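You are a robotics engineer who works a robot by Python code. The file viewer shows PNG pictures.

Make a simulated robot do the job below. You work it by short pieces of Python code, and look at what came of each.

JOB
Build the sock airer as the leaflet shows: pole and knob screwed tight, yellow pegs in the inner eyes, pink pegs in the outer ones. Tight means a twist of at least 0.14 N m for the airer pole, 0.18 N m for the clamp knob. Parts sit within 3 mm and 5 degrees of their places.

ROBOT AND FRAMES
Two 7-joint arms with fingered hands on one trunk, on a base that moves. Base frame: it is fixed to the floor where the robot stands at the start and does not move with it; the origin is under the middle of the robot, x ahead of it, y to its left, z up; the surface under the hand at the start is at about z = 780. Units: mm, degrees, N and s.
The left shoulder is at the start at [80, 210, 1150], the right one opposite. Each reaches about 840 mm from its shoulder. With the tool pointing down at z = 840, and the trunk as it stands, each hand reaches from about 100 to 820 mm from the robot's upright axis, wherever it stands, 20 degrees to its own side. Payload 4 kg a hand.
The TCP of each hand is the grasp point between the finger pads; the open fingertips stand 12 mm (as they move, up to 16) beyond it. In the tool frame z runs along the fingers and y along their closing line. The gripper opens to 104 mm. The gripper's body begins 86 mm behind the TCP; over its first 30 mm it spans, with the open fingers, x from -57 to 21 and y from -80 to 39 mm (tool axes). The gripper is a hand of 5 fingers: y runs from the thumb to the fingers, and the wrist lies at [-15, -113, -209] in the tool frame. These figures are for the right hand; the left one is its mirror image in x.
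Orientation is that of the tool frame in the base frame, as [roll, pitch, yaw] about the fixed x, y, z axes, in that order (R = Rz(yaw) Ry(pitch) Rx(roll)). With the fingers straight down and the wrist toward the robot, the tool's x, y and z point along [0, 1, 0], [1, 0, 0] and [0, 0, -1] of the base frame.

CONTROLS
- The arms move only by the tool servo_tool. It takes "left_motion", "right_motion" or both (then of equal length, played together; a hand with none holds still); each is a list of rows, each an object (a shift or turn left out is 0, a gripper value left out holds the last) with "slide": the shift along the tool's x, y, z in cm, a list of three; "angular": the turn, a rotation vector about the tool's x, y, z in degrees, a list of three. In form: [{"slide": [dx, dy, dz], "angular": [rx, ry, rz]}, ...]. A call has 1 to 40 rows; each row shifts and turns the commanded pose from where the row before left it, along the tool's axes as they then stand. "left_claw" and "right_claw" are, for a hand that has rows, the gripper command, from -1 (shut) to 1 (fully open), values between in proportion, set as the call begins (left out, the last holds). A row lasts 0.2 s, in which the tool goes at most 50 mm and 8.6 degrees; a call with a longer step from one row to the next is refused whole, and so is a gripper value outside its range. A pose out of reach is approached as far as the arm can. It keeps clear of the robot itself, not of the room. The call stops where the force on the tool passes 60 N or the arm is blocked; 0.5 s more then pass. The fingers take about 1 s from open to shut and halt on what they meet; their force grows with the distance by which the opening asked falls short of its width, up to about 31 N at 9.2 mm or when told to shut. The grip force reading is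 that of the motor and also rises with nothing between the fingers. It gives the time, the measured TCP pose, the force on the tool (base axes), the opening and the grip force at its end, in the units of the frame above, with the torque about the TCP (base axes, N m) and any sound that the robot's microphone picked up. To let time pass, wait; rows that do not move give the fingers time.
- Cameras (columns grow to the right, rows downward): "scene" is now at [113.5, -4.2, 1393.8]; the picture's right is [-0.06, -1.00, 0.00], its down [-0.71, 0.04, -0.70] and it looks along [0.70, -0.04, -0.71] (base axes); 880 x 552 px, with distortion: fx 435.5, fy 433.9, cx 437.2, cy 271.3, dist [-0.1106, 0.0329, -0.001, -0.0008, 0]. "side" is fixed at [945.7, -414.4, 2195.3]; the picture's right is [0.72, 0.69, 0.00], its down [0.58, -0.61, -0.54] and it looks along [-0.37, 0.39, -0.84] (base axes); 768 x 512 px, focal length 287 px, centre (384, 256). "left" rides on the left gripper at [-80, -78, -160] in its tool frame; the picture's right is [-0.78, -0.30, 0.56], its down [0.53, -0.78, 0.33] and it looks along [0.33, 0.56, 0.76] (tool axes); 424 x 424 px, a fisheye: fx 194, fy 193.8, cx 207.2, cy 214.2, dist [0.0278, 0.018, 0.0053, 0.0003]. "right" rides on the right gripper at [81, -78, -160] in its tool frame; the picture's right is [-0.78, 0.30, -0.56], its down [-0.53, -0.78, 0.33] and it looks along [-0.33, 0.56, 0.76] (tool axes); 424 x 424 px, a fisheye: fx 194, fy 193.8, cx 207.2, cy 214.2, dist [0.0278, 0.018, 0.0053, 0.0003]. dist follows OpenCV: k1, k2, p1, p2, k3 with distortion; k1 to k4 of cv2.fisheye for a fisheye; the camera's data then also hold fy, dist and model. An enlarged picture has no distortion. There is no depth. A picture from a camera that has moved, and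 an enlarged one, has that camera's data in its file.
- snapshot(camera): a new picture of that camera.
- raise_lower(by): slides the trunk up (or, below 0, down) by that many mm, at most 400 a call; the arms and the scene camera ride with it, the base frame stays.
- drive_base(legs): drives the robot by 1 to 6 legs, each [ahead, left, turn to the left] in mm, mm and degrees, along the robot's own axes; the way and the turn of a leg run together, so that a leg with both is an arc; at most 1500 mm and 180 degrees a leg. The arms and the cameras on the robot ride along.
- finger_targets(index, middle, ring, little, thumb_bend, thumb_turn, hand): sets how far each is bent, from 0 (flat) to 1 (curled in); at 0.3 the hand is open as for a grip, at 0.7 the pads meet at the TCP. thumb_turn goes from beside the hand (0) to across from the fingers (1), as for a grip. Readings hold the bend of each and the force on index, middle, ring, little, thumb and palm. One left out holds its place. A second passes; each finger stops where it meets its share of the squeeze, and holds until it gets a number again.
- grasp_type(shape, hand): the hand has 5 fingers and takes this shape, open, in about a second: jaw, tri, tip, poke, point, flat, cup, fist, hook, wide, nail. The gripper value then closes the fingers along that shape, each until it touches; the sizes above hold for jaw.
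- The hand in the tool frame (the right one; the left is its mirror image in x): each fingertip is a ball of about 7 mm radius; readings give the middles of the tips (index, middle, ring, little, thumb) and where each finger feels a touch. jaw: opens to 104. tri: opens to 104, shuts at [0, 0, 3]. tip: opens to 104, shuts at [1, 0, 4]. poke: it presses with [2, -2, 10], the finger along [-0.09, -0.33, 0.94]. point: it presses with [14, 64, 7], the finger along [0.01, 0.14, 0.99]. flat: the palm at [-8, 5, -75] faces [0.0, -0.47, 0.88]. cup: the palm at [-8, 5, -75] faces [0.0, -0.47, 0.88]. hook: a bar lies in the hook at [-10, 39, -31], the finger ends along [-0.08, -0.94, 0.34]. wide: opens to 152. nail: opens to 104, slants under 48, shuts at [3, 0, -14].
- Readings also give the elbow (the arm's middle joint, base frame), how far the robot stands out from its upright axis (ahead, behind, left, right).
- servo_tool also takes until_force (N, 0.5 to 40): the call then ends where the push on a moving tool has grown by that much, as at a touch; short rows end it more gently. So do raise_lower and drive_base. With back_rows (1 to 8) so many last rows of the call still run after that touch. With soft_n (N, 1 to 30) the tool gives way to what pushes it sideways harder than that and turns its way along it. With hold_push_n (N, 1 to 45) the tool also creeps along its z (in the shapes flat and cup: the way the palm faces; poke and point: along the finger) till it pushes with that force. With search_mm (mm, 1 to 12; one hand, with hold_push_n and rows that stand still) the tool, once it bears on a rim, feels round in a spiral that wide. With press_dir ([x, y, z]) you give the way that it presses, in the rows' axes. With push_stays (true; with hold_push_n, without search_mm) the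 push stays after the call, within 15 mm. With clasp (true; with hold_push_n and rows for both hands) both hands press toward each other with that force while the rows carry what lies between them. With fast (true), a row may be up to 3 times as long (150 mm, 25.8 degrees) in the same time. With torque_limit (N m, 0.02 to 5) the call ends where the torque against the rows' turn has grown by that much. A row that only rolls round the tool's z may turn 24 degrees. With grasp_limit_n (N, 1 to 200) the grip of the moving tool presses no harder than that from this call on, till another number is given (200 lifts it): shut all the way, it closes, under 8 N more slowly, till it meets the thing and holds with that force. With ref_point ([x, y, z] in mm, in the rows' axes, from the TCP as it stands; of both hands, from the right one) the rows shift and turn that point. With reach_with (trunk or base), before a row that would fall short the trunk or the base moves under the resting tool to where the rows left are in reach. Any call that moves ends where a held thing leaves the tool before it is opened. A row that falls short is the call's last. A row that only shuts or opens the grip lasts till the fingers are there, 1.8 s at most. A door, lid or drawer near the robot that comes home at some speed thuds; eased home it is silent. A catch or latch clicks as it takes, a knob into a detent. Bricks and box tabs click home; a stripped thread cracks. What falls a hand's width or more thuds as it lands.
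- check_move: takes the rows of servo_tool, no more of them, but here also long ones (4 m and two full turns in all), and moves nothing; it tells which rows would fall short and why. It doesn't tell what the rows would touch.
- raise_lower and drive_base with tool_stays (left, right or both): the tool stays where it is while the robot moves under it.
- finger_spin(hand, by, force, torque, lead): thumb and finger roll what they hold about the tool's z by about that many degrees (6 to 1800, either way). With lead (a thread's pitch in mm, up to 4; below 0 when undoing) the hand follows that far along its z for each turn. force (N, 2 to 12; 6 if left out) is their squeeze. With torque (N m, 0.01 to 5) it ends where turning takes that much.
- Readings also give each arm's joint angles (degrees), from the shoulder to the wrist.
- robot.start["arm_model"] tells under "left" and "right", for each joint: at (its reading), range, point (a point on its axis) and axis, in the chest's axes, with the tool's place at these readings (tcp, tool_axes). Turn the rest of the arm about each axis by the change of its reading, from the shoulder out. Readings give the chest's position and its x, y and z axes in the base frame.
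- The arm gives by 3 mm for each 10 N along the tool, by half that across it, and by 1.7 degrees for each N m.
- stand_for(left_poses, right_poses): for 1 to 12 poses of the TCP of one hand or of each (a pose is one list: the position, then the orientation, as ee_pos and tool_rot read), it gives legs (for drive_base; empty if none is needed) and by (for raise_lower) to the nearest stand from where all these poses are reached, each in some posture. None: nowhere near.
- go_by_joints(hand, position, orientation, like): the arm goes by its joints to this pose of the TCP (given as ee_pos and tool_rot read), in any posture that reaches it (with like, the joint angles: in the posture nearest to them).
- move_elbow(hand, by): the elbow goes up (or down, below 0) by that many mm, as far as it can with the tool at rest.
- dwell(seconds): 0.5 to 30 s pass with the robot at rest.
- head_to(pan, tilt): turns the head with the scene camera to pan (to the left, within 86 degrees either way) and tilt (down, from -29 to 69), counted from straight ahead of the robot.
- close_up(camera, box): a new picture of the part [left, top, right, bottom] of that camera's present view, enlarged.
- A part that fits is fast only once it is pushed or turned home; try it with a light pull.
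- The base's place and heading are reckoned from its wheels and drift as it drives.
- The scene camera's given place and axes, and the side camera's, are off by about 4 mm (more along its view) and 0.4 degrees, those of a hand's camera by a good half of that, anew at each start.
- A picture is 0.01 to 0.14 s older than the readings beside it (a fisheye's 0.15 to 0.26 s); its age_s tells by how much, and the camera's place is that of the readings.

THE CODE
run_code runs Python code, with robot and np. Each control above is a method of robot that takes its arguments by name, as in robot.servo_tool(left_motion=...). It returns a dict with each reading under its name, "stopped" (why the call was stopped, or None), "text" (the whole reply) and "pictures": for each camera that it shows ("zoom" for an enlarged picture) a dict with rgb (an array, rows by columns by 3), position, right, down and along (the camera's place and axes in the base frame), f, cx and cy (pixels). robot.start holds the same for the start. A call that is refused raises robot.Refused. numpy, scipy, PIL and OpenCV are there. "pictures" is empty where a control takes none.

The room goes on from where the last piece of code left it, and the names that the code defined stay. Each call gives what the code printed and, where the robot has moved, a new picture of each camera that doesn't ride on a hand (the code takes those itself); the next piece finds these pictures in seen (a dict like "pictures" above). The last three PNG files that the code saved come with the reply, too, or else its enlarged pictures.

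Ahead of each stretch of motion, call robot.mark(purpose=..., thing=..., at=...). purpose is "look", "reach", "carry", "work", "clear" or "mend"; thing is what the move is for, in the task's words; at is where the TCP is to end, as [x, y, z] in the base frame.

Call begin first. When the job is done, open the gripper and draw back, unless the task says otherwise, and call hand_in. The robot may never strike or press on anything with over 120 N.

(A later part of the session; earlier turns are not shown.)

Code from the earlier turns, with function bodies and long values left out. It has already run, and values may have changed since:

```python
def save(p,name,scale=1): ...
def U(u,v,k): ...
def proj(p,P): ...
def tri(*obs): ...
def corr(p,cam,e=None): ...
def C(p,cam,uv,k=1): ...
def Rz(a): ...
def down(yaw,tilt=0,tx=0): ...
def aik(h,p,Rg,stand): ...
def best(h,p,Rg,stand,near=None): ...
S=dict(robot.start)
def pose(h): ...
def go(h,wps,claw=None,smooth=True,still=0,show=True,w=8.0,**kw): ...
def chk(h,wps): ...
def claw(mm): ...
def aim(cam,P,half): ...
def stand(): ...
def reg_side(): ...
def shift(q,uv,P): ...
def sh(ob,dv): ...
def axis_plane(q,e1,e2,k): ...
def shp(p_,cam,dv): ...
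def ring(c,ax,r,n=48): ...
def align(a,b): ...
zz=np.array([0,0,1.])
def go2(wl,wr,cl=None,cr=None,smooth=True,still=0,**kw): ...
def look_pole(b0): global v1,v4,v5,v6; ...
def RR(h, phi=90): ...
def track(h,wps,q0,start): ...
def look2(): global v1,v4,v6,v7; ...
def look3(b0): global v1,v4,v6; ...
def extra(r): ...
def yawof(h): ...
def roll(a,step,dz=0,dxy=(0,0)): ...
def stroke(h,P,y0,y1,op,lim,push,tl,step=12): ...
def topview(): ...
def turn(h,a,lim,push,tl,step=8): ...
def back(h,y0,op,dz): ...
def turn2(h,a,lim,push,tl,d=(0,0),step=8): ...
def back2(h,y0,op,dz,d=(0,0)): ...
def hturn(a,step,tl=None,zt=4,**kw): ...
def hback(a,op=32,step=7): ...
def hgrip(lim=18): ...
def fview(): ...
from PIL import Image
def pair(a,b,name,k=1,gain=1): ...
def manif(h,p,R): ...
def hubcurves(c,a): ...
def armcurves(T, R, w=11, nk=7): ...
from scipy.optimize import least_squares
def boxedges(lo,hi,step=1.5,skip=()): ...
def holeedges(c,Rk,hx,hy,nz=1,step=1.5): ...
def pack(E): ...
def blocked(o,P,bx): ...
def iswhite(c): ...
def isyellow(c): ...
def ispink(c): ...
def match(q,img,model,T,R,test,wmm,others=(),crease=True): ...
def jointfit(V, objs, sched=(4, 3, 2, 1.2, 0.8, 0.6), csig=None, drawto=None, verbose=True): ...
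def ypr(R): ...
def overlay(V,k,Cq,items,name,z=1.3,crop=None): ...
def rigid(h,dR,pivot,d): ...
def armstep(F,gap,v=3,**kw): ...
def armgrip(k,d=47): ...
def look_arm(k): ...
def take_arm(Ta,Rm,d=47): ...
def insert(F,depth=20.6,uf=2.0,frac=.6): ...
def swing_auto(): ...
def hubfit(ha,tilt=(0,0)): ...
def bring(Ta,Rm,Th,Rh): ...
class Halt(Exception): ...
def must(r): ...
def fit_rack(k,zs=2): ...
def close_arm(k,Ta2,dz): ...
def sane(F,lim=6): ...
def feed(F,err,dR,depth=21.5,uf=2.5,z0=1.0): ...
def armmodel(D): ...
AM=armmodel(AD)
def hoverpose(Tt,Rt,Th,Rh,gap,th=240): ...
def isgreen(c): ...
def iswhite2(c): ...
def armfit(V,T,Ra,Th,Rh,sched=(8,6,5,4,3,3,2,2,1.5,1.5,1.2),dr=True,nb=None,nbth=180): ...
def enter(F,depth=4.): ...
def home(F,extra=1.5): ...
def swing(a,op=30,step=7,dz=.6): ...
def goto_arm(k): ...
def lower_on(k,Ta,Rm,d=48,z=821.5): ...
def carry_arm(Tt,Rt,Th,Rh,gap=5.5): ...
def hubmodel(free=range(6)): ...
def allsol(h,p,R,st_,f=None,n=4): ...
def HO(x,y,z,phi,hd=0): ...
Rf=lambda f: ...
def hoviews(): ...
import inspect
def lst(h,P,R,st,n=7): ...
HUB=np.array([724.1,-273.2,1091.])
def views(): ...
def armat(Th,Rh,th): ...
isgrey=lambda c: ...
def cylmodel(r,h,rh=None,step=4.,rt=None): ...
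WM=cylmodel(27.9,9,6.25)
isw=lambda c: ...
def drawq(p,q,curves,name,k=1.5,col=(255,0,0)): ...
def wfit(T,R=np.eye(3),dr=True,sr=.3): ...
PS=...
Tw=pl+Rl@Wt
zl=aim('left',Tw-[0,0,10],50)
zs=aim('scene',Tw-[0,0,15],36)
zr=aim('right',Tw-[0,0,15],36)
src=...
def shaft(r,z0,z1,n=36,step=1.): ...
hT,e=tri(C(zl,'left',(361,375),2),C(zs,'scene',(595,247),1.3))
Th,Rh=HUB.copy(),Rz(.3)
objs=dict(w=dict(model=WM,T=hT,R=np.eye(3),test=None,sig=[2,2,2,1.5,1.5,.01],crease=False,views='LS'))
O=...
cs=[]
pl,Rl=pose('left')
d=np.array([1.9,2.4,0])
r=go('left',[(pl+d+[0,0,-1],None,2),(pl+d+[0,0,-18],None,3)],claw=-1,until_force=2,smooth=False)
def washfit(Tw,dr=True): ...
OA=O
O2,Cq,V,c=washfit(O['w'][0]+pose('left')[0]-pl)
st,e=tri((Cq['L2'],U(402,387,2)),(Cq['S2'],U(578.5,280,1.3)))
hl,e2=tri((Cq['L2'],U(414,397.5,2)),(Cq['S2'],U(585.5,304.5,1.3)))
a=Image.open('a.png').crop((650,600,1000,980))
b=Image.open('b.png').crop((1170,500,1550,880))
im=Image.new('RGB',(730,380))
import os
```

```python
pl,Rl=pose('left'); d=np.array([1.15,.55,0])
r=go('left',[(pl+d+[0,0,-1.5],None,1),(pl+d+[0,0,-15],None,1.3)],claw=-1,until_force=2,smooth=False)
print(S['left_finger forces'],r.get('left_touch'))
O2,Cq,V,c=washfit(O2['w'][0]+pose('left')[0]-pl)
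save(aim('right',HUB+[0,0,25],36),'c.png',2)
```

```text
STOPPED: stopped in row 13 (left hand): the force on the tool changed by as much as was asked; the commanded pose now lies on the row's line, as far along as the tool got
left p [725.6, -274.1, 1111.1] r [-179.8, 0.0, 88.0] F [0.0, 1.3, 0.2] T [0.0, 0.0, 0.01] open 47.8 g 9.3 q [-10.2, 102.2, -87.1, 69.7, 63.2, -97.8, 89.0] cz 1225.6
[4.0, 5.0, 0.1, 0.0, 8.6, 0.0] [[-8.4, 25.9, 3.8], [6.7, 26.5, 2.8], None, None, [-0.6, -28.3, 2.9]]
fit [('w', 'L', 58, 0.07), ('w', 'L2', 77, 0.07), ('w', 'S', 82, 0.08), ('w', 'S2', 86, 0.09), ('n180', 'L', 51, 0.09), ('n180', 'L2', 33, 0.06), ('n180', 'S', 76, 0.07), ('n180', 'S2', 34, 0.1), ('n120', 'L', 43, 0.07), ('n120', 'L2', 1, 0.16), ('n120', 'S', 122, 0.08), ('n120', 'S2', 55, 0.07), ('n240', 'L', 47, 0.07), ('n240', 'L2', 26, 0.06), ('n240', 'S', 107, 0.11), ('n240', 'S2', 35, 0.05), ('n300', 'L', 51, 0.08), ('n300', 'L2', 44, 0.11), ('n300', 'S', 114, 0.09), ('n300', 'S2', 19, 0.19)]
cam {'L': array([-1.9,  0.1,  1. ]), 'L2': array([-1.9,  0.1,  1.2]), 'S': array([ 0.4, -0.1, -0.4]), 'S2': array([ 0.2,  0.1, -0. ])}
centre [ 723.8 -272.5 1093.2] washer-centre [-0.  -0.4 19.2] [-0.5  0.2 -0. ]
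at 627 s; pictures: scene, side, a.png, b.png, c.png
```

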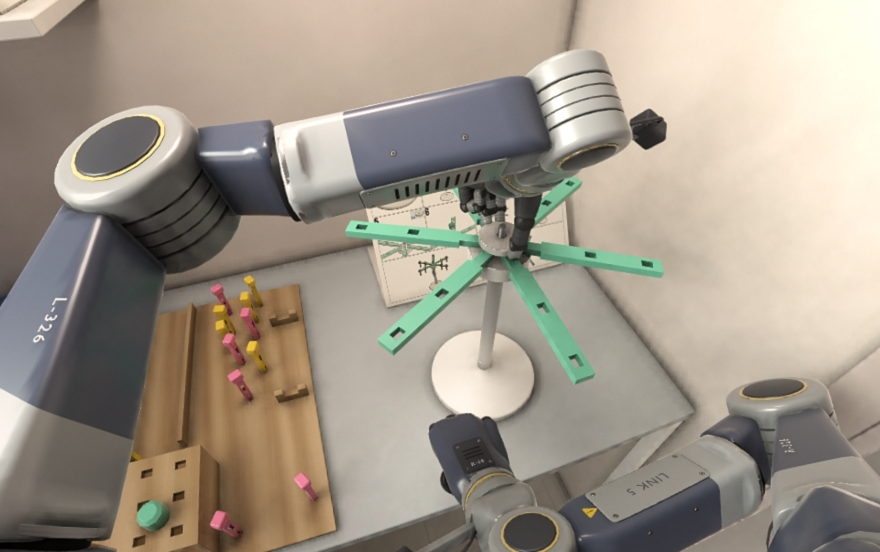

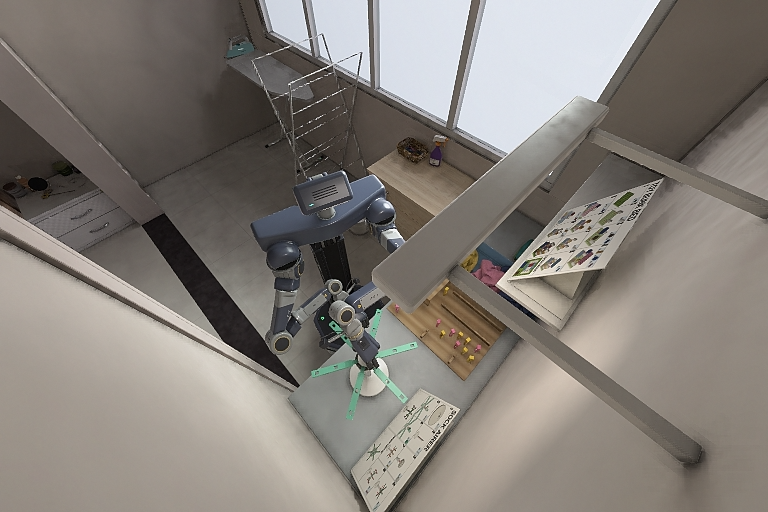

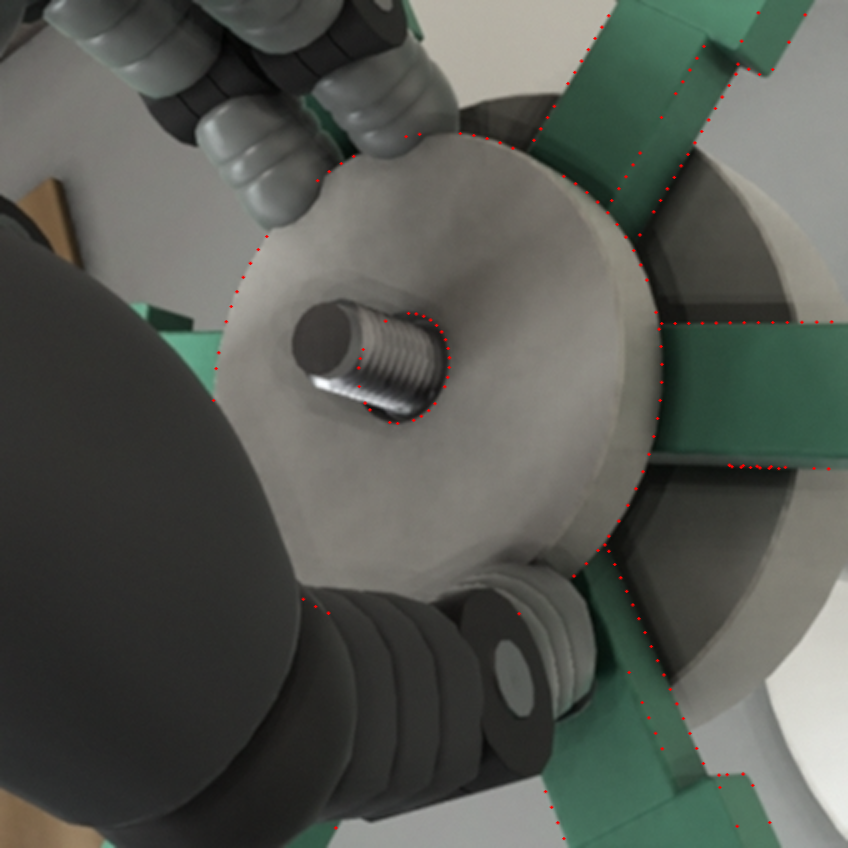

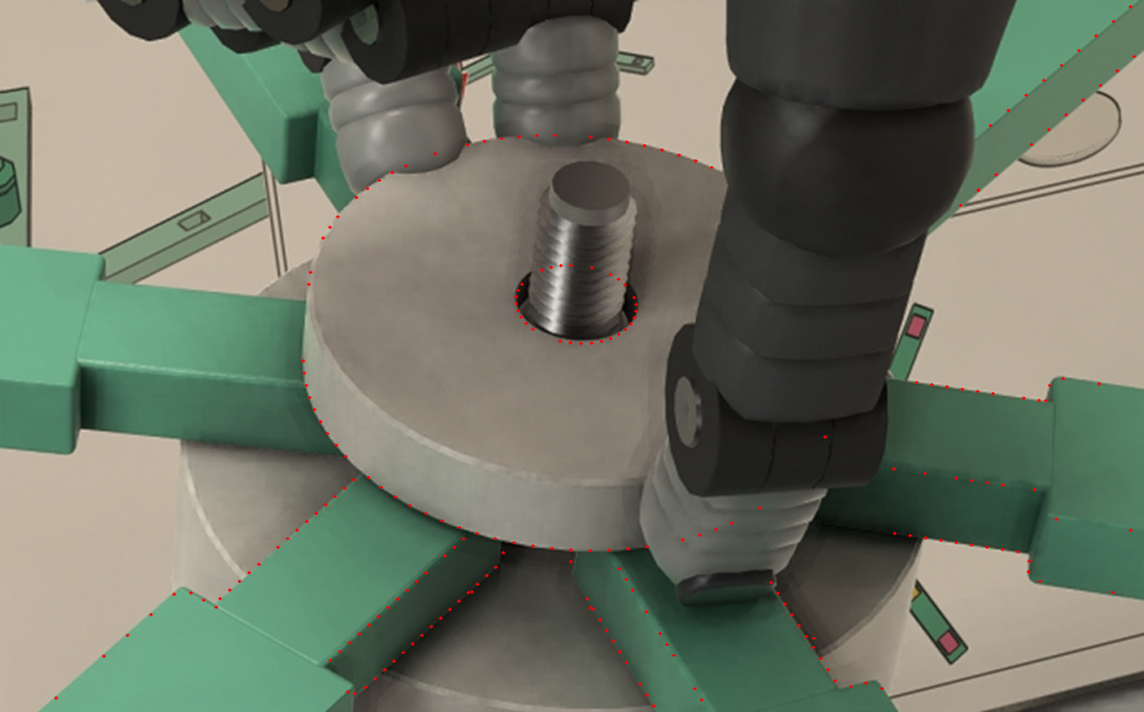

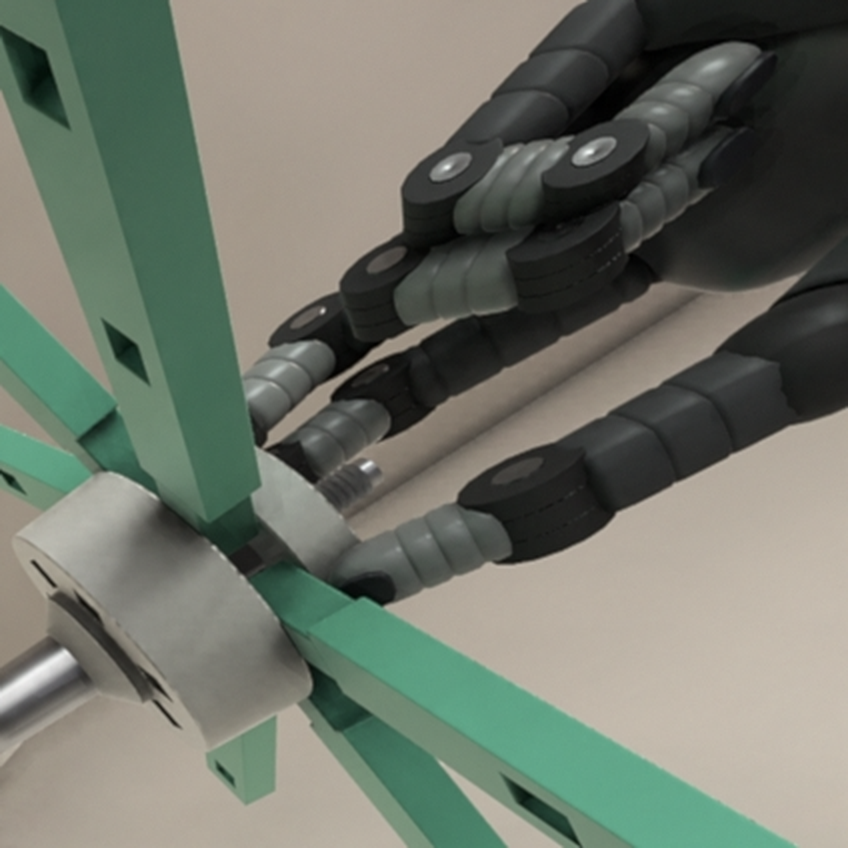

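```python
save(PS['knob'],'a.png',1.4); save(PS['knobL'],'b.png',2.2)
save(aim('scene',[985,-330,900],70),'c.png',1.4)
```

```text
at 627 s; pictures: a.png, b.png, c.png
```

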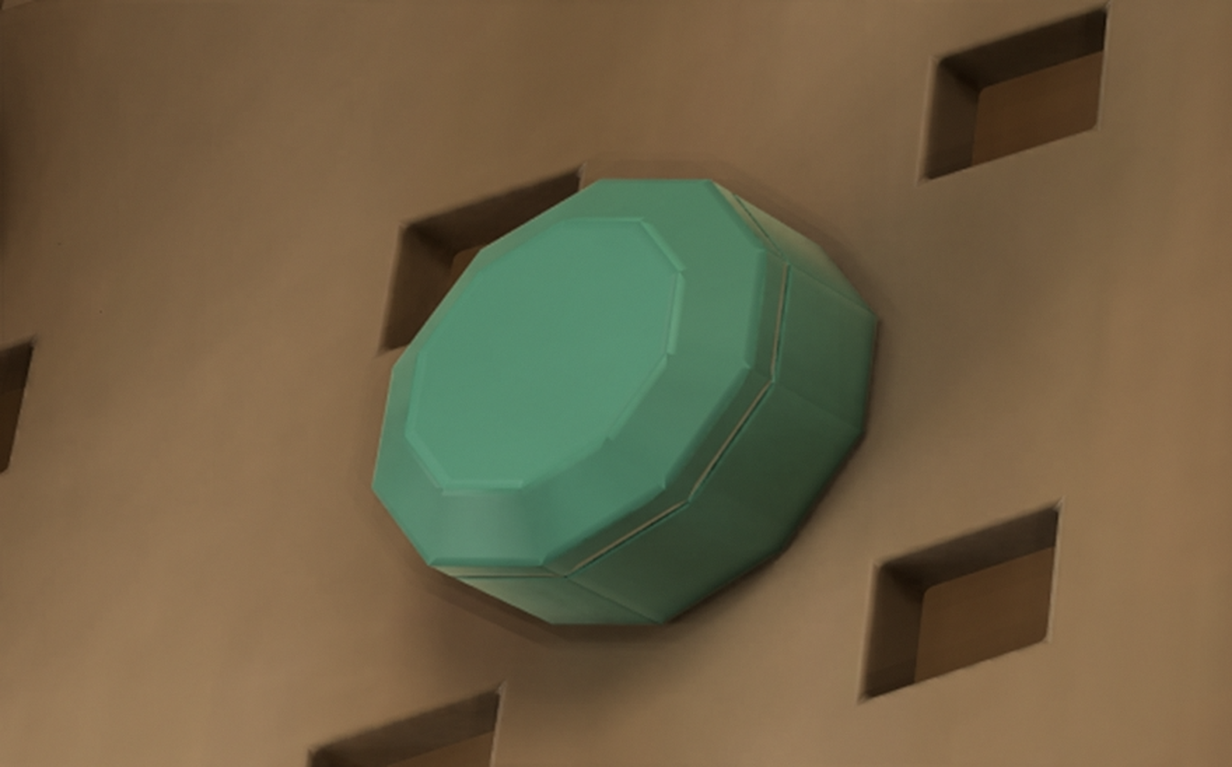

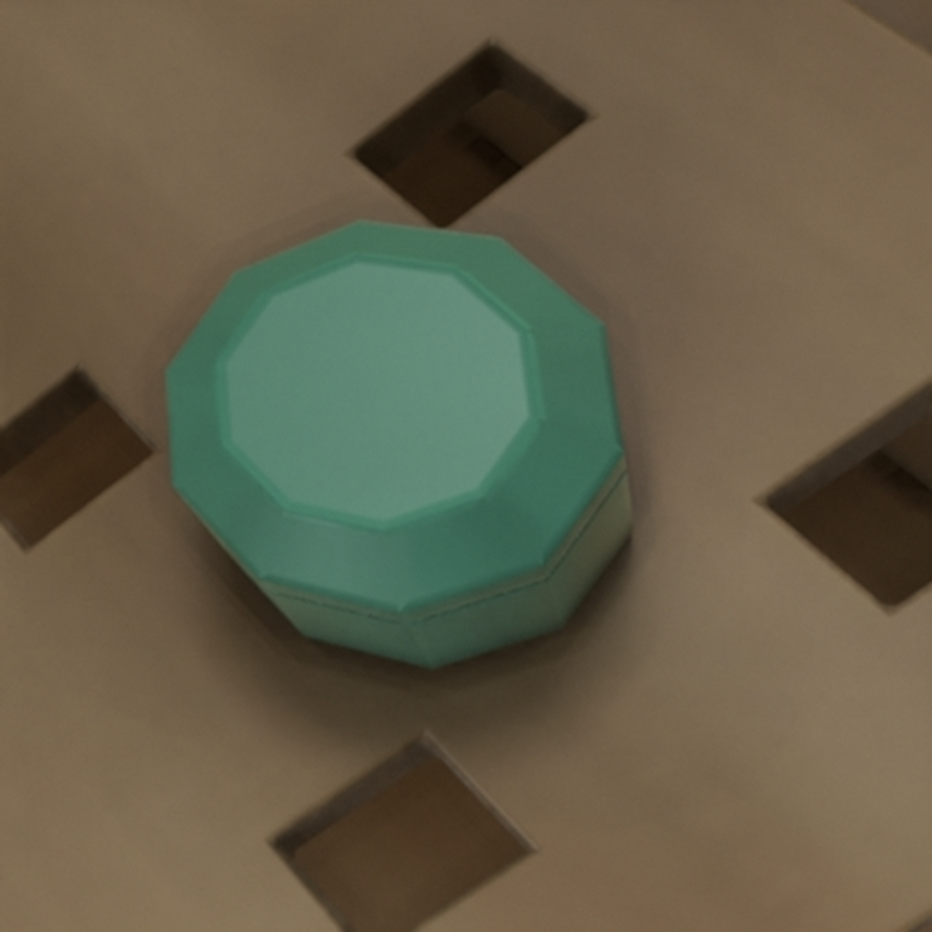

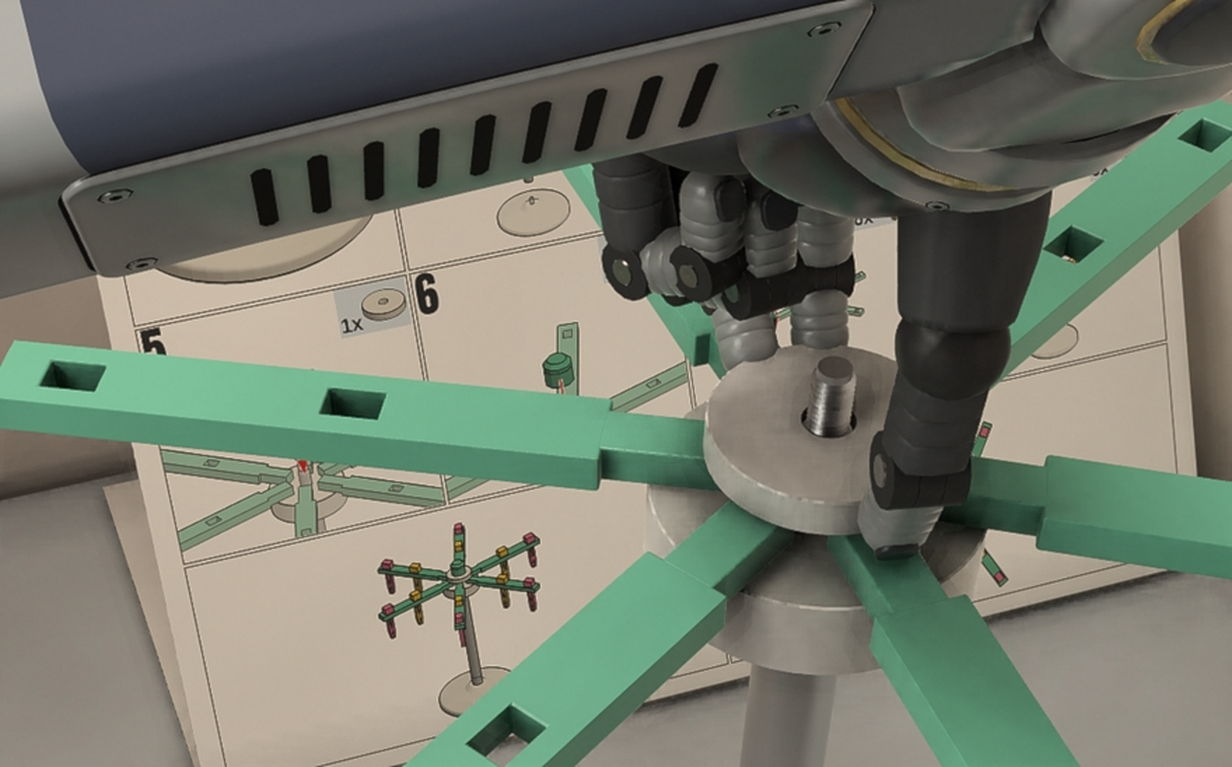

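```python
obs={'S':(corr(PS['knob'],'scene'),1.4,[[(640,219),(683,270),(671,354),(610,440),(522,489),(442,490),(408,430),(565,220)],[(712,180),(765,250),(750,367),(665,487),(546,565),(432,565),(373,486),(392,365),(597,180)],[(877,318),(863,432),(785,551),(663,623),(553,623)]]),
 'L':(corr(PS['knobL'],'left'),2.2,[[(360,258),(460,268),(535,330),(543,415),(488,500),(385,528),(280,505),(225,440),(220,365),(270,292)],[(358,220),(500,237),(603,323),(620,450),(545,560),(400,610),(260,575),(175,485),(165,372),(235,272)],[(632,535),(563,627),(435,667),(305,635)]])}
def kres(x):
    r=[]
    for k,(q,s,L_) in obs.items():
        q=dict(q,position=q['position']+(x[8:11] if k=='S' else 0))
        for (rad,dz),pts in zip([(x[5],0),(x[4],x[6]),(x[4],x[7])],L_):
            uv=proj(q,np.array([x[:3]+Rz(x[3]+36*i)@[rad,0,-dz] for i in range(10)]))
            for p_ in pts:
                d=uv-np.array(U(*p_,s)); r+=list(d[np.argmin((d**2).sum(1))])
    return np.array(r+list((x[8:11]-[1.2,-.7,0])/.7)+[(x[2]-x[7]-863.5)*2])
c0,e=tri(C(PS['knob'],'scene',(545,355),1.4),C(PS['knobL'],'left',(378,392),2.2)); print(c0,e)
sols=[least_squares(kres,[*c0,a,16,11,5,28,0,0,0]) for a in (0,9,18,27)]; s=min(sols,key=lambda s:s.cost); print(s.x.round(2),np.abs(s.fun).mean()); KX=s.x
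```

```text
[611.9 228.3 893. ] [0.9, 0.9]
[613.6 228.1 892.   35.   16.   11.2   4.8  26.6   1.5  -1.4   1.2] 1.081386144438766
at 627 s; pictures: none, as the robot has not moved
```

```python
stw=stand()
for y in (-55,-19,17): 
    r_=aik('left',np.array([613.6,228.1,880.]),down(y),stw); Q,mg,E,Ec,W=r_; ok=(mg>3)&(Q[:,5]<0)&(Q[:,1]>-20)&(np.abs(Q[:,2])<130); idx=np.where(ok)[0]; print(y)
    for i in idx[::max(1,len(idx)//5)]: print('  ',Q[i].round(),round(mg[i]),E[i].round())
pl,Rl=pose('left'); KC=np.array([613.6,228.1,891.])
for yk in (-19,-55):
    wps=[(pl+[0,0,45],None,20),((730,-40,1160),down(-15),45),((700,150,1030),down(yk),45),((616,226,950),down(yk),35),((613.6,228,880),down(yk),25)]
    o=track('left',wps,S['left_joint angles'],pose('left')); print(yk)
    for a in o[6::2]+o[-1:]: print('  ',a[0].round(),round(a[1],1),round(a[2]),a[3].round())
    chk('left',wps)
for y in range(30,-181,-15):
    m,q,E=best('left',np.array([724.5,-273,1130.]),down(y),stw); print(y,round(m),None if q is None else (q.round(),E.round()))
```

```text
-55
   [   6.   85.  120.  116.  -63. -102. -168.] 4 [ 681.   81. 1207.]
   [   4.   82.  118.  116.  -60. -105. -166.] 6 [ 677.   72. 1191.]
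   [   2.   79.  117.  116.  -58. -107. -164.] 8 [ 673.   64. 1175.]
   [   1.   76.  115.  116.  -55. -110. -162.] 5 [ 668.   57. 1159.]
   [ -50.  -12.  105.  116.   54. -112.  -71.] 3 [346. 192. 930.]
   [ -47.  -16.  100.  116.   56. -109.  -69.] 6 [335. 206. 934.]
   [ -45.  -19.   96.  116.   59. -106.  -67.] 9 [324. 220. 940.]
-19
   [   2.   86.  129.  128.  -38.  -94. -147.] 18 [ 676.   62. 1215.]
   [ -11.   68.  121.  128.  -25. -105. -128.] 10 [ 634.    7. 1122.]
   [ -24.   49.  117.  128.   -7. -111. -107.] 4 [ 559.  -13. 1035.]
   [ -40.   30.  119.  128.   12. -110.  -83.] 5 [466.   7. 970.]
   [ 67. -11.  -5. 128.  33. -99. -56.] 16 [340.  87. 933.]
17
-19
   [   6.  105.  -77.   85.   67. -103.   83.] 0.0 12 [ 678.  117. 1298.]
   [  23.  105.  -71.  100.   71. -100.   78.] 0.0 15 [ 674.  205. 1296.]
   [ 40. 102. -66. 110.  75. -96.  69.] 0.0 19 [ 647.  289. 1281.]
   [ 56.  95. -66. 121.  73. -91.  62.] 0.0 24 [ 601.  358. 1243.]
   [ 74.  85. -71. 128.  69. -85.  49.] 0.0 19 [ 528.  411. 1190.]
   [ 92.  72. -77. 131.  65. -80.  31.] 0.0 15 [ 435.  427. 1128.]
   [107.  57. -84. 135.  61. -80.  11.] 40.2 0 [ 360.  396. 1058.]
   [ 107.  106. -120.  136.   60.  -22.   28.] 83.0 0 [ 361.  432. 1316.]
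   [ 107.  104. -135.  131.   25.  -16.   58.] 28.5 0 [ 364.  434. 1310.]
   [ 107.  100. -140.  128.   11.  -17.   69.] 11.8 0 [ 365.  439. 1293.]
   [ 107.  100. -140.  128.   11.  -17.   69.] 11.8 0 [ 365.  439. 1293.]
24 every row is in reach
left fingertips at the last pose, as now bent (base frame): [[641.0, 211.0, 877.0], [647.0, 227.0, 877.0], [619.0, 255.0, 946.0], [623.0, 266.0, 951.0], [584.0, 240.0, 877.0]]
-55
   [   6.  105.  -77.   85.   67. -103.   83.] 0.0 12 [ 678.  117. 1298.]
   [  23.  105.  -71.  100.   71. -100.   78.] 0.0 15 [ 674.  205. 1296.]
   [ 41. 102. -65. 111.  75. -95.  67.] 0.0 20 [ 646.  291. 1278.]
   [ 59.  90. -64. 120.  76. -87.  46.] 0.0 27 [ 591.  369. 1218.]
   [ 77.  76. -66. 122.  81. -81.  15.] 0.0 25 [ 510.  410. 1145.]
   [ 90.  64. -69. 119.  86. -85. -16.] 0.0 17 [ 439.  408. 1085.]
   [104.  50. -70. 121.  82. -93. -32.] 0.0 3 [ 374.  371. 1025.]
   [ 107.   23.  -55.  121.   66. -115.  -53.] 2.0 0 [368. 255. 945.]
   [  98.    9.  -40.  118.   51. -115.  -71.] 35.1 0 [380. 180. 926.]
   [  84.    4.  -24.  116.   45. -115.  -78.] 28.7 0 [382. 153. 924.]
   [  84.    4.  -24.  116.   45. -115.  -78.] 28.7 0 [382. 153. 924.]
24 left hand would fall short: row 21, 22, 23 (row 21: joint 1, 6 at its end (1 is at the shoulder); short by 22.0 mm and 0.0 degrees; another posture of the arm reaches the last pose; with reach_with the robot looks for a place from which the rows are in reach)
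left fingertips at the last pose, as now bent (base frame): [[625.0, 200.0, 876.0], [639.0, 210.0, 877.0], [633.0, 248.0, 946.0], [643.0, 255.0, 951.0], [596.0, 256.0, 877.0]]
30 9 (array([ -25.,  111., -108.,   49.,   83., -106.,  110.]), array([ 613.,  -16., 1340.]))
15 13 (array([ -18.,  110.,  -98.,   59.,   75., -102.,  101.]), array([ 635.,   12., 1329.]))
0 17 (array([-11., 106., -89.,  68.,  68., -98.,  90.]), array([ 655.,   38., 1309.]))
-15 21 (array([ -6., 102., -81.,  74.,  62., -94.,  76.]), array([ 671.,   61., 1282.]))
-30 25 (array([ -2.,  96., -73.,  77.,  59., -90.,  60.]), array([ 680.,   80., 1250.]))
-45 26 (array([ -0.,  88., -62.,  79.,  56., -89.,  40.]), array([ 681.,   84., 1203.]))
-60 26 (array([ -1.,  82., -54.,  77.,  57., -89.,  21.]), array([ 677.,   82., 1172.]))
-75 26 (array([ -2.,  80., -47.,  73.,  62., -89.,   1.]), array([ 672.,   76., 1157.]))
-90 27 (array([ -2.,  81., -47.,  66.,  72., -88., -16.]), array([ 674.,   76., 1165.]))
-105 25 (array([ -2.,  85., -50.,  58.,  83., -90., -34.]), array([ 677.,   73., 1183.]))
-120 26 (array([ -3.,  92., -63.,  47., 103., -89., -53.]), array([ 679.,   72., 1227.]))
-135 22 (array([ -8., 102., -87.,  33., 130., -92., -75.]), array([ 667.,   52., 1283.]))
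-150 10 (array([ -19.,  103., -109.,   13.,  148., -105.,  -95.]), array([ 639.,   -1., 1299.]))
-165 -99 None
-180 -99 None
at 627 s; pictures: scene, side
```

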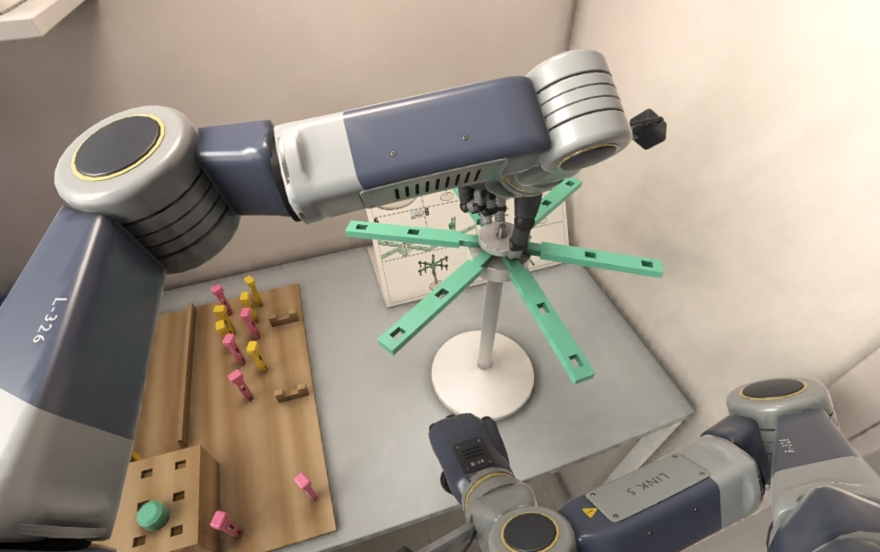

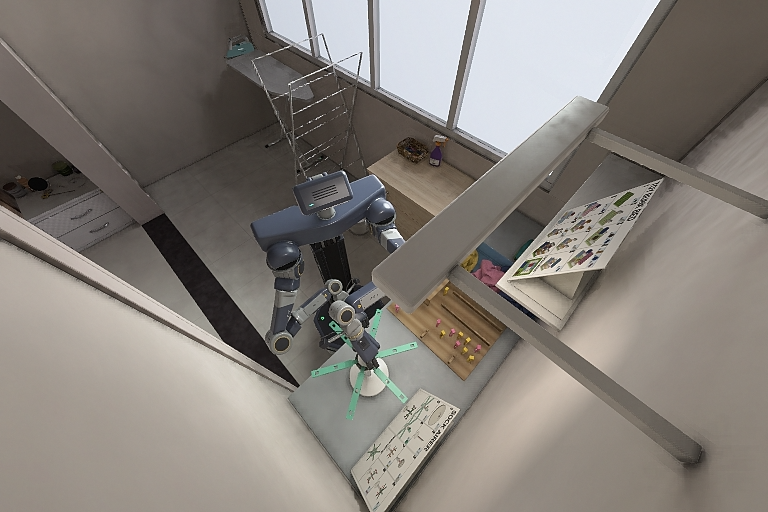

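```python
for mid in [[((735,60,1090),down(-15),45),((710,190,960),down(-19),40),((640,228,925),down(-19),30)],[((735,100,1080),down(-15),45),((700,240,960),down(-19),40),((640,240,930),down(-19),30)],[((735,60,1090),down(-15),45),((690,170,940),down(-19),40)]]:
    wps=[(pl+[0,0,45],None,20),((735,-60,1160),down(-10),45)]+mid+[((613.6,228,918),down(-19),20),((613.6,228,880),down(-19),25)]
    o=track('left',wps,S['left_joint angles'],pose('left')); print('--')
    for a in o[10::2]+o[-1:]: print('  ',a[0].round(),round(a[1],1),round(a[2]),a[3].round())
    chk('left',wps)
```

```text
--
   [ 42. 102. -68. 112.  73. -96.  71.] 0.0 19 [ 643.  298. 1278.]
   [ 57.  94. -69. 119.  71. -89.  62.] 0.0 26 [ 599.  360. 1239.]
   [ 72.  84. -74. 125.  66. -83.  50.] 0.0 22 [ 536.  406. 1188.]
   [ 87.  72. -82. 127.  60. -76.  34.] 0.0 20 [ 456.  424. 1130.]
   [104.  64. -91. 126.  58. -68.  16.] 0.0 3 [ 375.  417. 1092.]
   [ 107.   88. -112.  129.   61.  -39.   22.] 49.1 0 [ 360.  446. 1224.]
   [ 107.  107. -130.  131.   40.  -17.   48.] 25.7 0 [ 363.  430. 1322.]
   [ 107.  104. -137.  131.   20.  -16.   63.] 21.9 0 [ 365.  434. 1311.]
   [ 107.  101. -140.  128.   10.  -17.   70.] 8.8 0 [ 365.  438. 1295.]
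   [ 107.  101. -140.  128.   10.  -17.   70.] 8.8 0 [ 365.  438. 1295.]
26 left hand would fall short: row 21, 22, 23 (row 21: the arm would meet the robot's body; short by 21.0 mm and 0.0 degrees; another posture of the arm reaches the last pose; with reach_with the robot looks for a place from which the rows are in reach)
left fingertips at the last pose, as now bent (base frame): [[641.0, 211.0, 877.0], [647.0, 227.0, 877.0], [619.0, 255.0, 946.0], [623.0, 266.0, 951.0], [584.0, 239.0, 877.0]]
--
   [ 44. 101. -68. 113.  73. -95.  70.] 0.0 20 [ 637.  308. 1274.]
   [ 64.  91. -69. 121.  71. -88.  57.] 0.0 26 [ 572.  384. 1224.]
   [ 81.  79. -73. 125.  67. -82.  40.] 0.0 22 [ 490.  423. 1163.]
   [ 97.  66. -79. 126.  63. -77.  20.] 0.0 10 [ 407.  420. 1099.]
   [107.  51. -82. 123.  60. -79.  -2.] 38.1 0 [ 361.  376. 1032.]
   [ 107.   14.  -56.  126.   41. -104.  -32.] 0.6 0 [370. 207. 930.]
   [  83.   -0.  -22.  131.   35. -109.  -47.] 0.0 6 [374. 130. 924.]
   [  70.   -8.   -7.  130.   34. -104.  -53.] 0.0 11 [351.  98. 930.]
   [ 60. -11.   2. 128.  34. -99. -55.] 0.0 16 [335.  92. 933.]
   [ 60. -11.   2. 128.  34. -99. -55.] 0.0 16 [335.  92. 933.]
26 every row is in reach
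left fingertips at the last pose, as now bent (base frame): [[641.0, 211.0, 877.0], [647.0, 227.0, 877.0], [619.0, 254.0, 946.0], [623.0, 266.0, 951.0], [584.0, 239.0, 877.0]]
--
   [ 42. 102. -68. 112.  73. -96.  71.] 0.0 19 [ 643.  298. 1278.]
   [ 57.  94. -69. 119.  71. -89.  62.] 0.0 26 [ 599.  360. 1239.]
   [ 71.  84. -75. 126.  65. -83.  51.] 0.0 21 [ 538.  404. 1187.]
   [ 87.  72. -86. 130.  56. -75.  38.] 0.0 17 [ 457.  423. 1129.]
   [ 104.   68. -100.  129.   52.  -62.   25.] 0.0 3 [ 373.  426. 1114.]
   [ 107.   89. -115.  131.   52.  -39.   34.] 14.1 0 [ 360.  446. 1227.]
   [ 107.  105. -129.  132.   38.  -20.   50.] 16.9 0 [ 363.  433. 1313.]
   [ 107.  104. -137.  131.   19.  -16.   63.] 21.0 0 [ 365.  434. 1311.]
   [ 107.  101. -140.  128.   10.  -17.   70.] 8.5 0 [ 365.  438. 1295.]
   [ 107.  101. -140.  128.   10.  -17.   70.] 8.5 0 [ 365.  438. 1295.]
26 left hand would fall short: row 22, 23 (row 22: the arm would meet the robot's body; short by 18.0 mm and 0.0 degrees; another posture of the arm reaches the last pose; with reach_with the robot looks for a place from which the rows are in reach)
left fingertips at the last pose, as now bent (base frame): [[641.0, 211.0, 877.0], [647.0, 227.0, 877.0], [619.0, 255.0, 946.0], [623.0, 266.0, 951.0], [584.0, 239.0, 877.0]]
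at 627 s; pictures: scene, side
```

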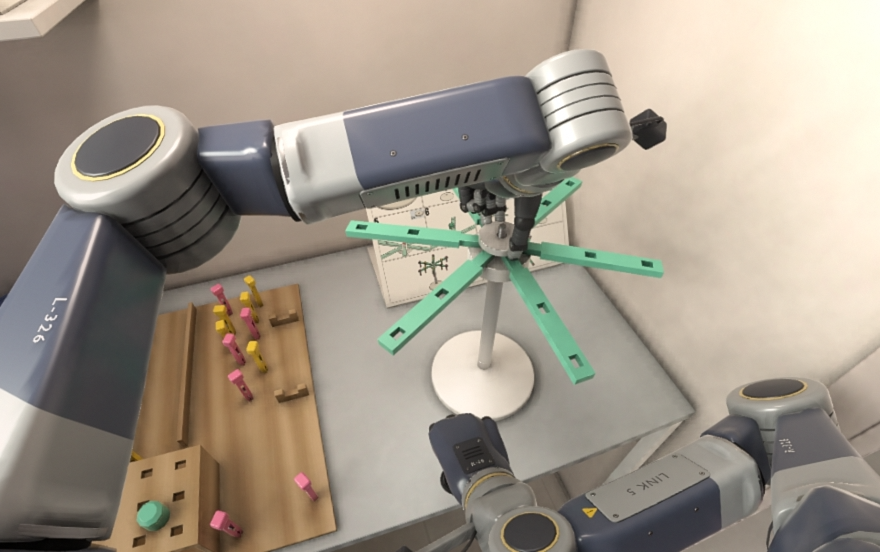

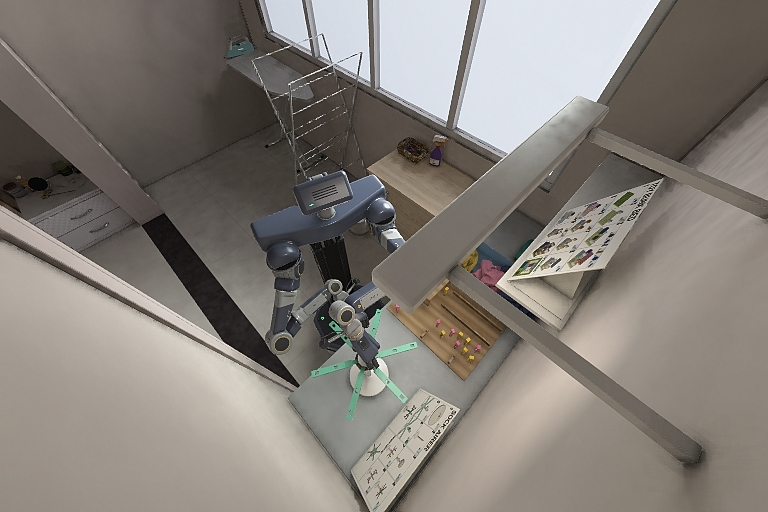

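```python
pl,Rl=pose('left')
robot.mark(purpose='clear',thing='clamp washer',at=(pl+[0,0,45]).tolist())
must(go('left',[(pl+[0,0,.4],None,1),(pl+[0,0,1],None,1),(pl+[0,0,2],None,1),(pl+[0,0,10],None,8),(pl+[0,2,38],None,16)],claw=claw(64),smooth=False,show=False))
robot.mark(purpose='reach',thing='clamp knob',at=[613.6,228,881])
pl,Rl=pose('left')
wps=[(pl+[2,35,15],None,30),((735,-60,1160),down(-10),45),((735,100,1080),down(-15),45),((700,245,970),down(-19),40),((640,245,938),down(-19),30),((614,228,925),down(-19),18)]
chk('left',wps)
must(go('left',wps,claw=claw(44),still=1)); print(S['left_elbow'],S['left_fingertips'])
def knobmodel(R=16.,rt=11.2,c=4.8,H=27.):
    E=[]
    for i in range(10):
        a0,a1=36*i,36*i+36; n=Rz(a0+18)@[1,0,0]; t=Rz(a0+18)@[0,1,0]; sl=np.array([c,0,(R-rt)*.951]); nc=Rz(a0+18)@(sl/np.linalg.norm(sl))
        for f in np.linspace(.15,.85,6):
            v=Rz(a0)@[1,0,0]*(1-f)+Rz(a1)@[1,0,0]*f
            E+=[(v*rt,t,zz*1.,nc,0),(v*R-[0,0,c],t,nc,n,0),(v*R-[0,0,H],t,n,-zz,0)]
        for z in np.linspace(c+1,H-1,14): E.append((Rz(a0)@[R,0,-z],zz*1.,Rz(a0-18)@[1,0,0],n,0))
    return pack(E),[(np.array([-11,-11,-H+.3]),np.array([11,11,-c]))]
KM=knobmodel()
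V=dict(L=aim('left',KC-[0,0,10],50),S=aim('scene',KC-[0,0,10],30))
O,Cq,cov=jointfit(V,dict(k=dict(model=(KM[0],[]),T=KC,R=Rz(35),test=isgreen,sig=[3,3,1,.3,.3,4],crease=False)),sched=(4,3,2,1.5,1,.8),csig=dict(L=.3,S=2),drawto=dict(L=('a.png',2),S=('b.png',1.2)))
pl,Rl=pose('left'); print(O['k'][0],ypr(O['k'][1]),Rl.T@(O['k'][0]-pl))
save(aim('scene',HUB+[0,0,10],40),'c.png')
```

```text
22 every row is in reach
left fingertips at the last pose, as now bent (base frame): [[651.0, 208.0, 924.0], [656.0, 224.0, 924.0], [618.0, 255.0, 983.0], [621.0, 266.0, 990.0], [578.0, 242.0, 925.0]]
left p [616.4, 230.5, 928.3] r [179.8, -0.3, 70.8] F [0.7, -0.6, 0.0] T [-0.01, -0.02, 0.01] open 44.5 g 0.1 q [107.6, -3.5, -44.7, 133.0, 33.7, -110.6, -49.7] cz 1225.9
[375.2, 115.2, 923.9] [[-9.6, 28.6, 3.7], [9.2, 29.1, 4.2], [25.3, -7.5, -55.3], [36.2, -9.1, -61.2], [0.3, -29.8, 3.0]]
fit [('k', 'L', 48, 0.06), ('k', 'S', 36, 0.02)]
cam {'L': array([-0.,  0.,  0.]), 'S': array([ 0.9, -1.4, -0.1])}
[612.8 228.1 890.8] [-0. -0. 35.] [-3.7 -2.7 37.5]
at 635 s; pictures: scene, side, a.png, b.png, c.png
```

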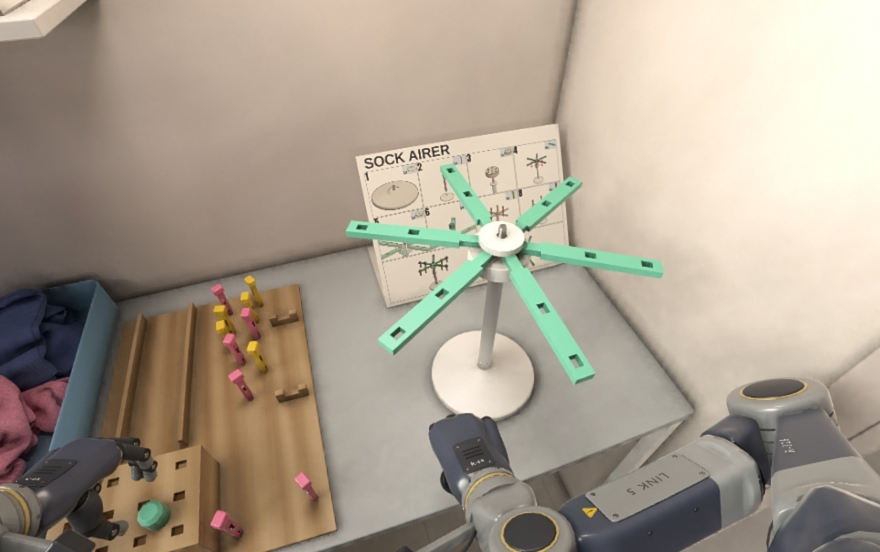

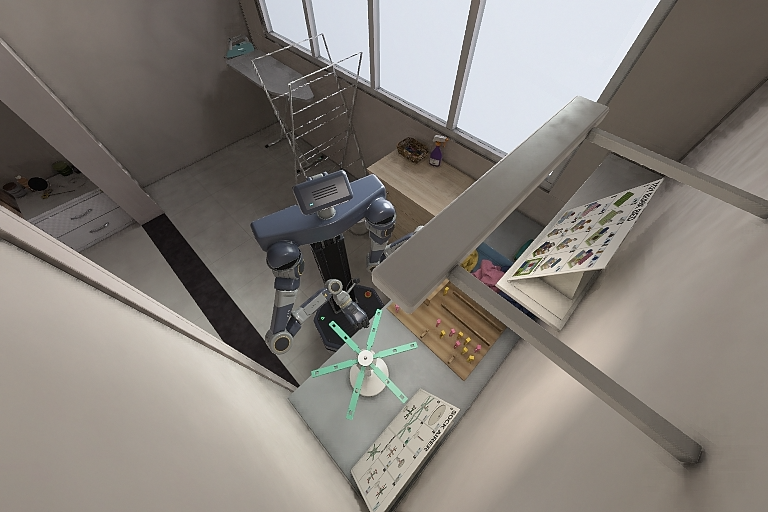

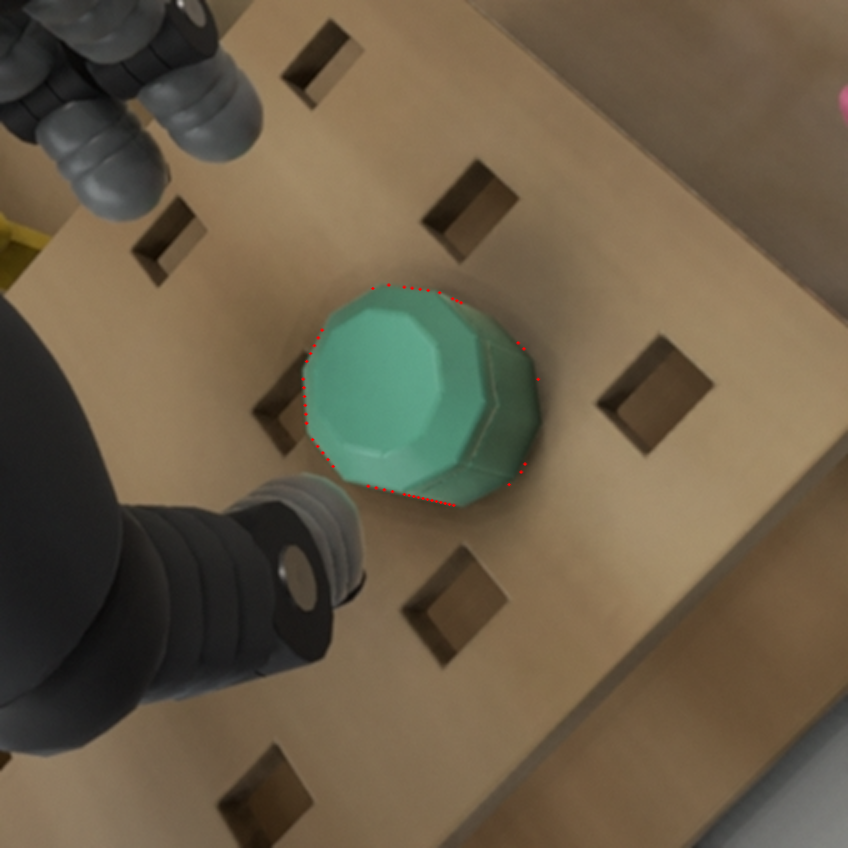

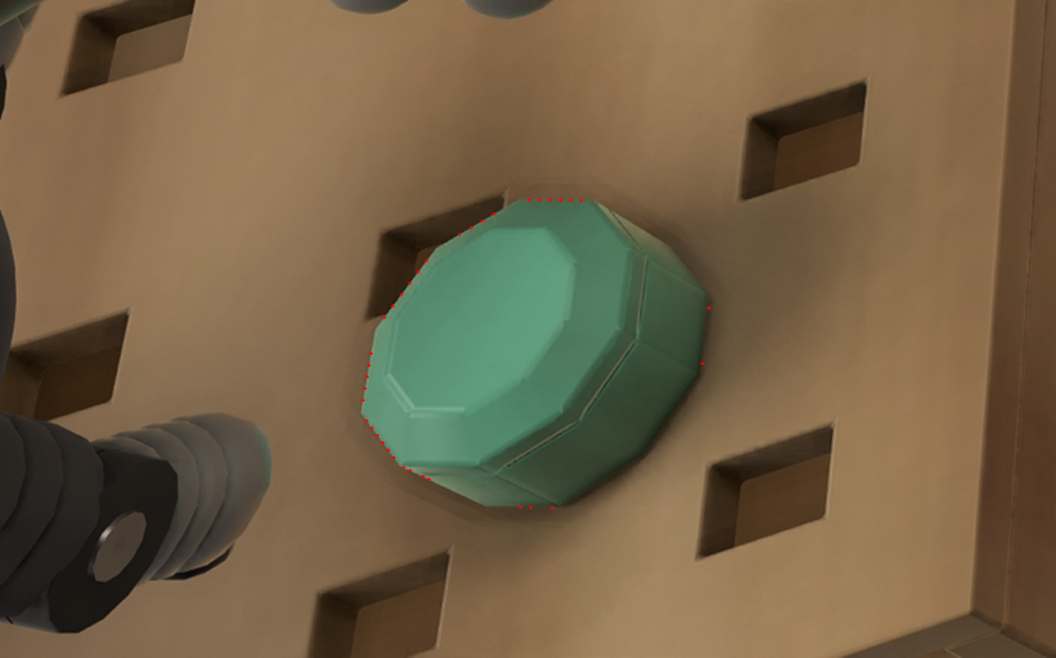

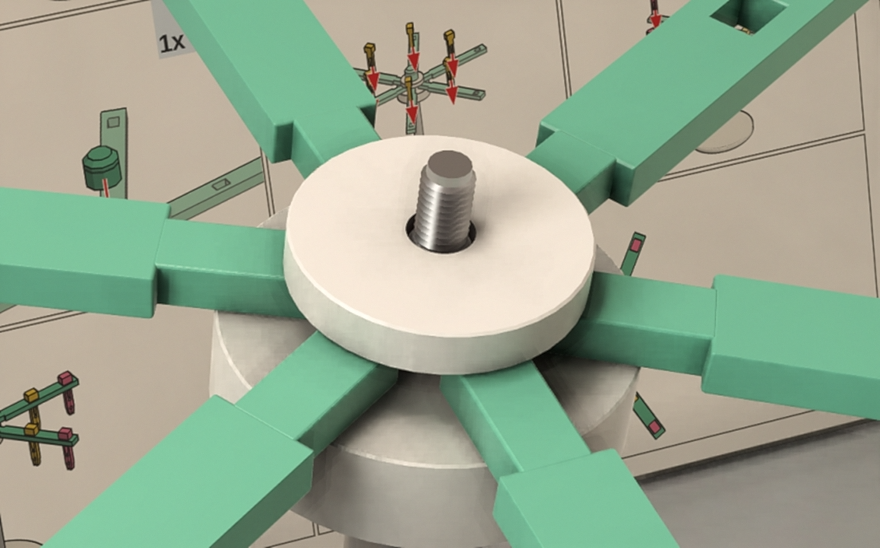

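```python
pl,Rl=pose('left'); KC=O['k'][0]; d=Rl@[-2.3,-1.5,0]; d[2]=0
must(go('left',[(pl+d+[0,0,-14],None,9),(pl+d+[0,0,-30],None,8)],claw=claw(44),still=1))
def kfit(T,R,sig=[2,2,1,.3,.3,3],dr=True):
    V=dict(L=aim('left',T-[0,0,10],45),S=aim('scene',T-[0,0,10],30))
    O,Cq,cov=jointfit(V,dict(k=dict(model=(KM[0],[]),T=T,R=R,test=isgreen,sig=sig,crease=False)),sched=(4,3,2,1.5,1,.8),csig=dict(L=.3,S=2),drawto=dict(L=('a.png',2),S=('b.png',1.2)) if dr else None)
    pl,Rl=pose('left'); print(O['k'][0],ypr(O['k'][1]),'in hand',Rl.T@(O['k'][0]-pl)); return O['k']
KC,KR=kfit(KC,O['k'][1])
```

```text
left p [613.5, 226.8, 897.1] r [179.8, -0.3, 70.8] F [-0.5, 0.7, -0.5] T [0.03, -0.01, -0.03] open 44.5 g 0.1 q [90.4, -10.0, -26.2, 130.6, 30.9, -104.4, -56.8] cz 1224.6
fit [('k', 'L', 58, 0.06), ('k', 'S', 41, 0.04)]
cam {'L': array([-0.,  0.,  0.]), 'S': array([ 0.6, -1.7,  0.4])}
[613.1 228.3 890.4] [-0.1 -0.1 35.2] in hand [ 1.2 -0.9  6.7]
at 637 s; pictures: scene, side, a.png, b.png
```

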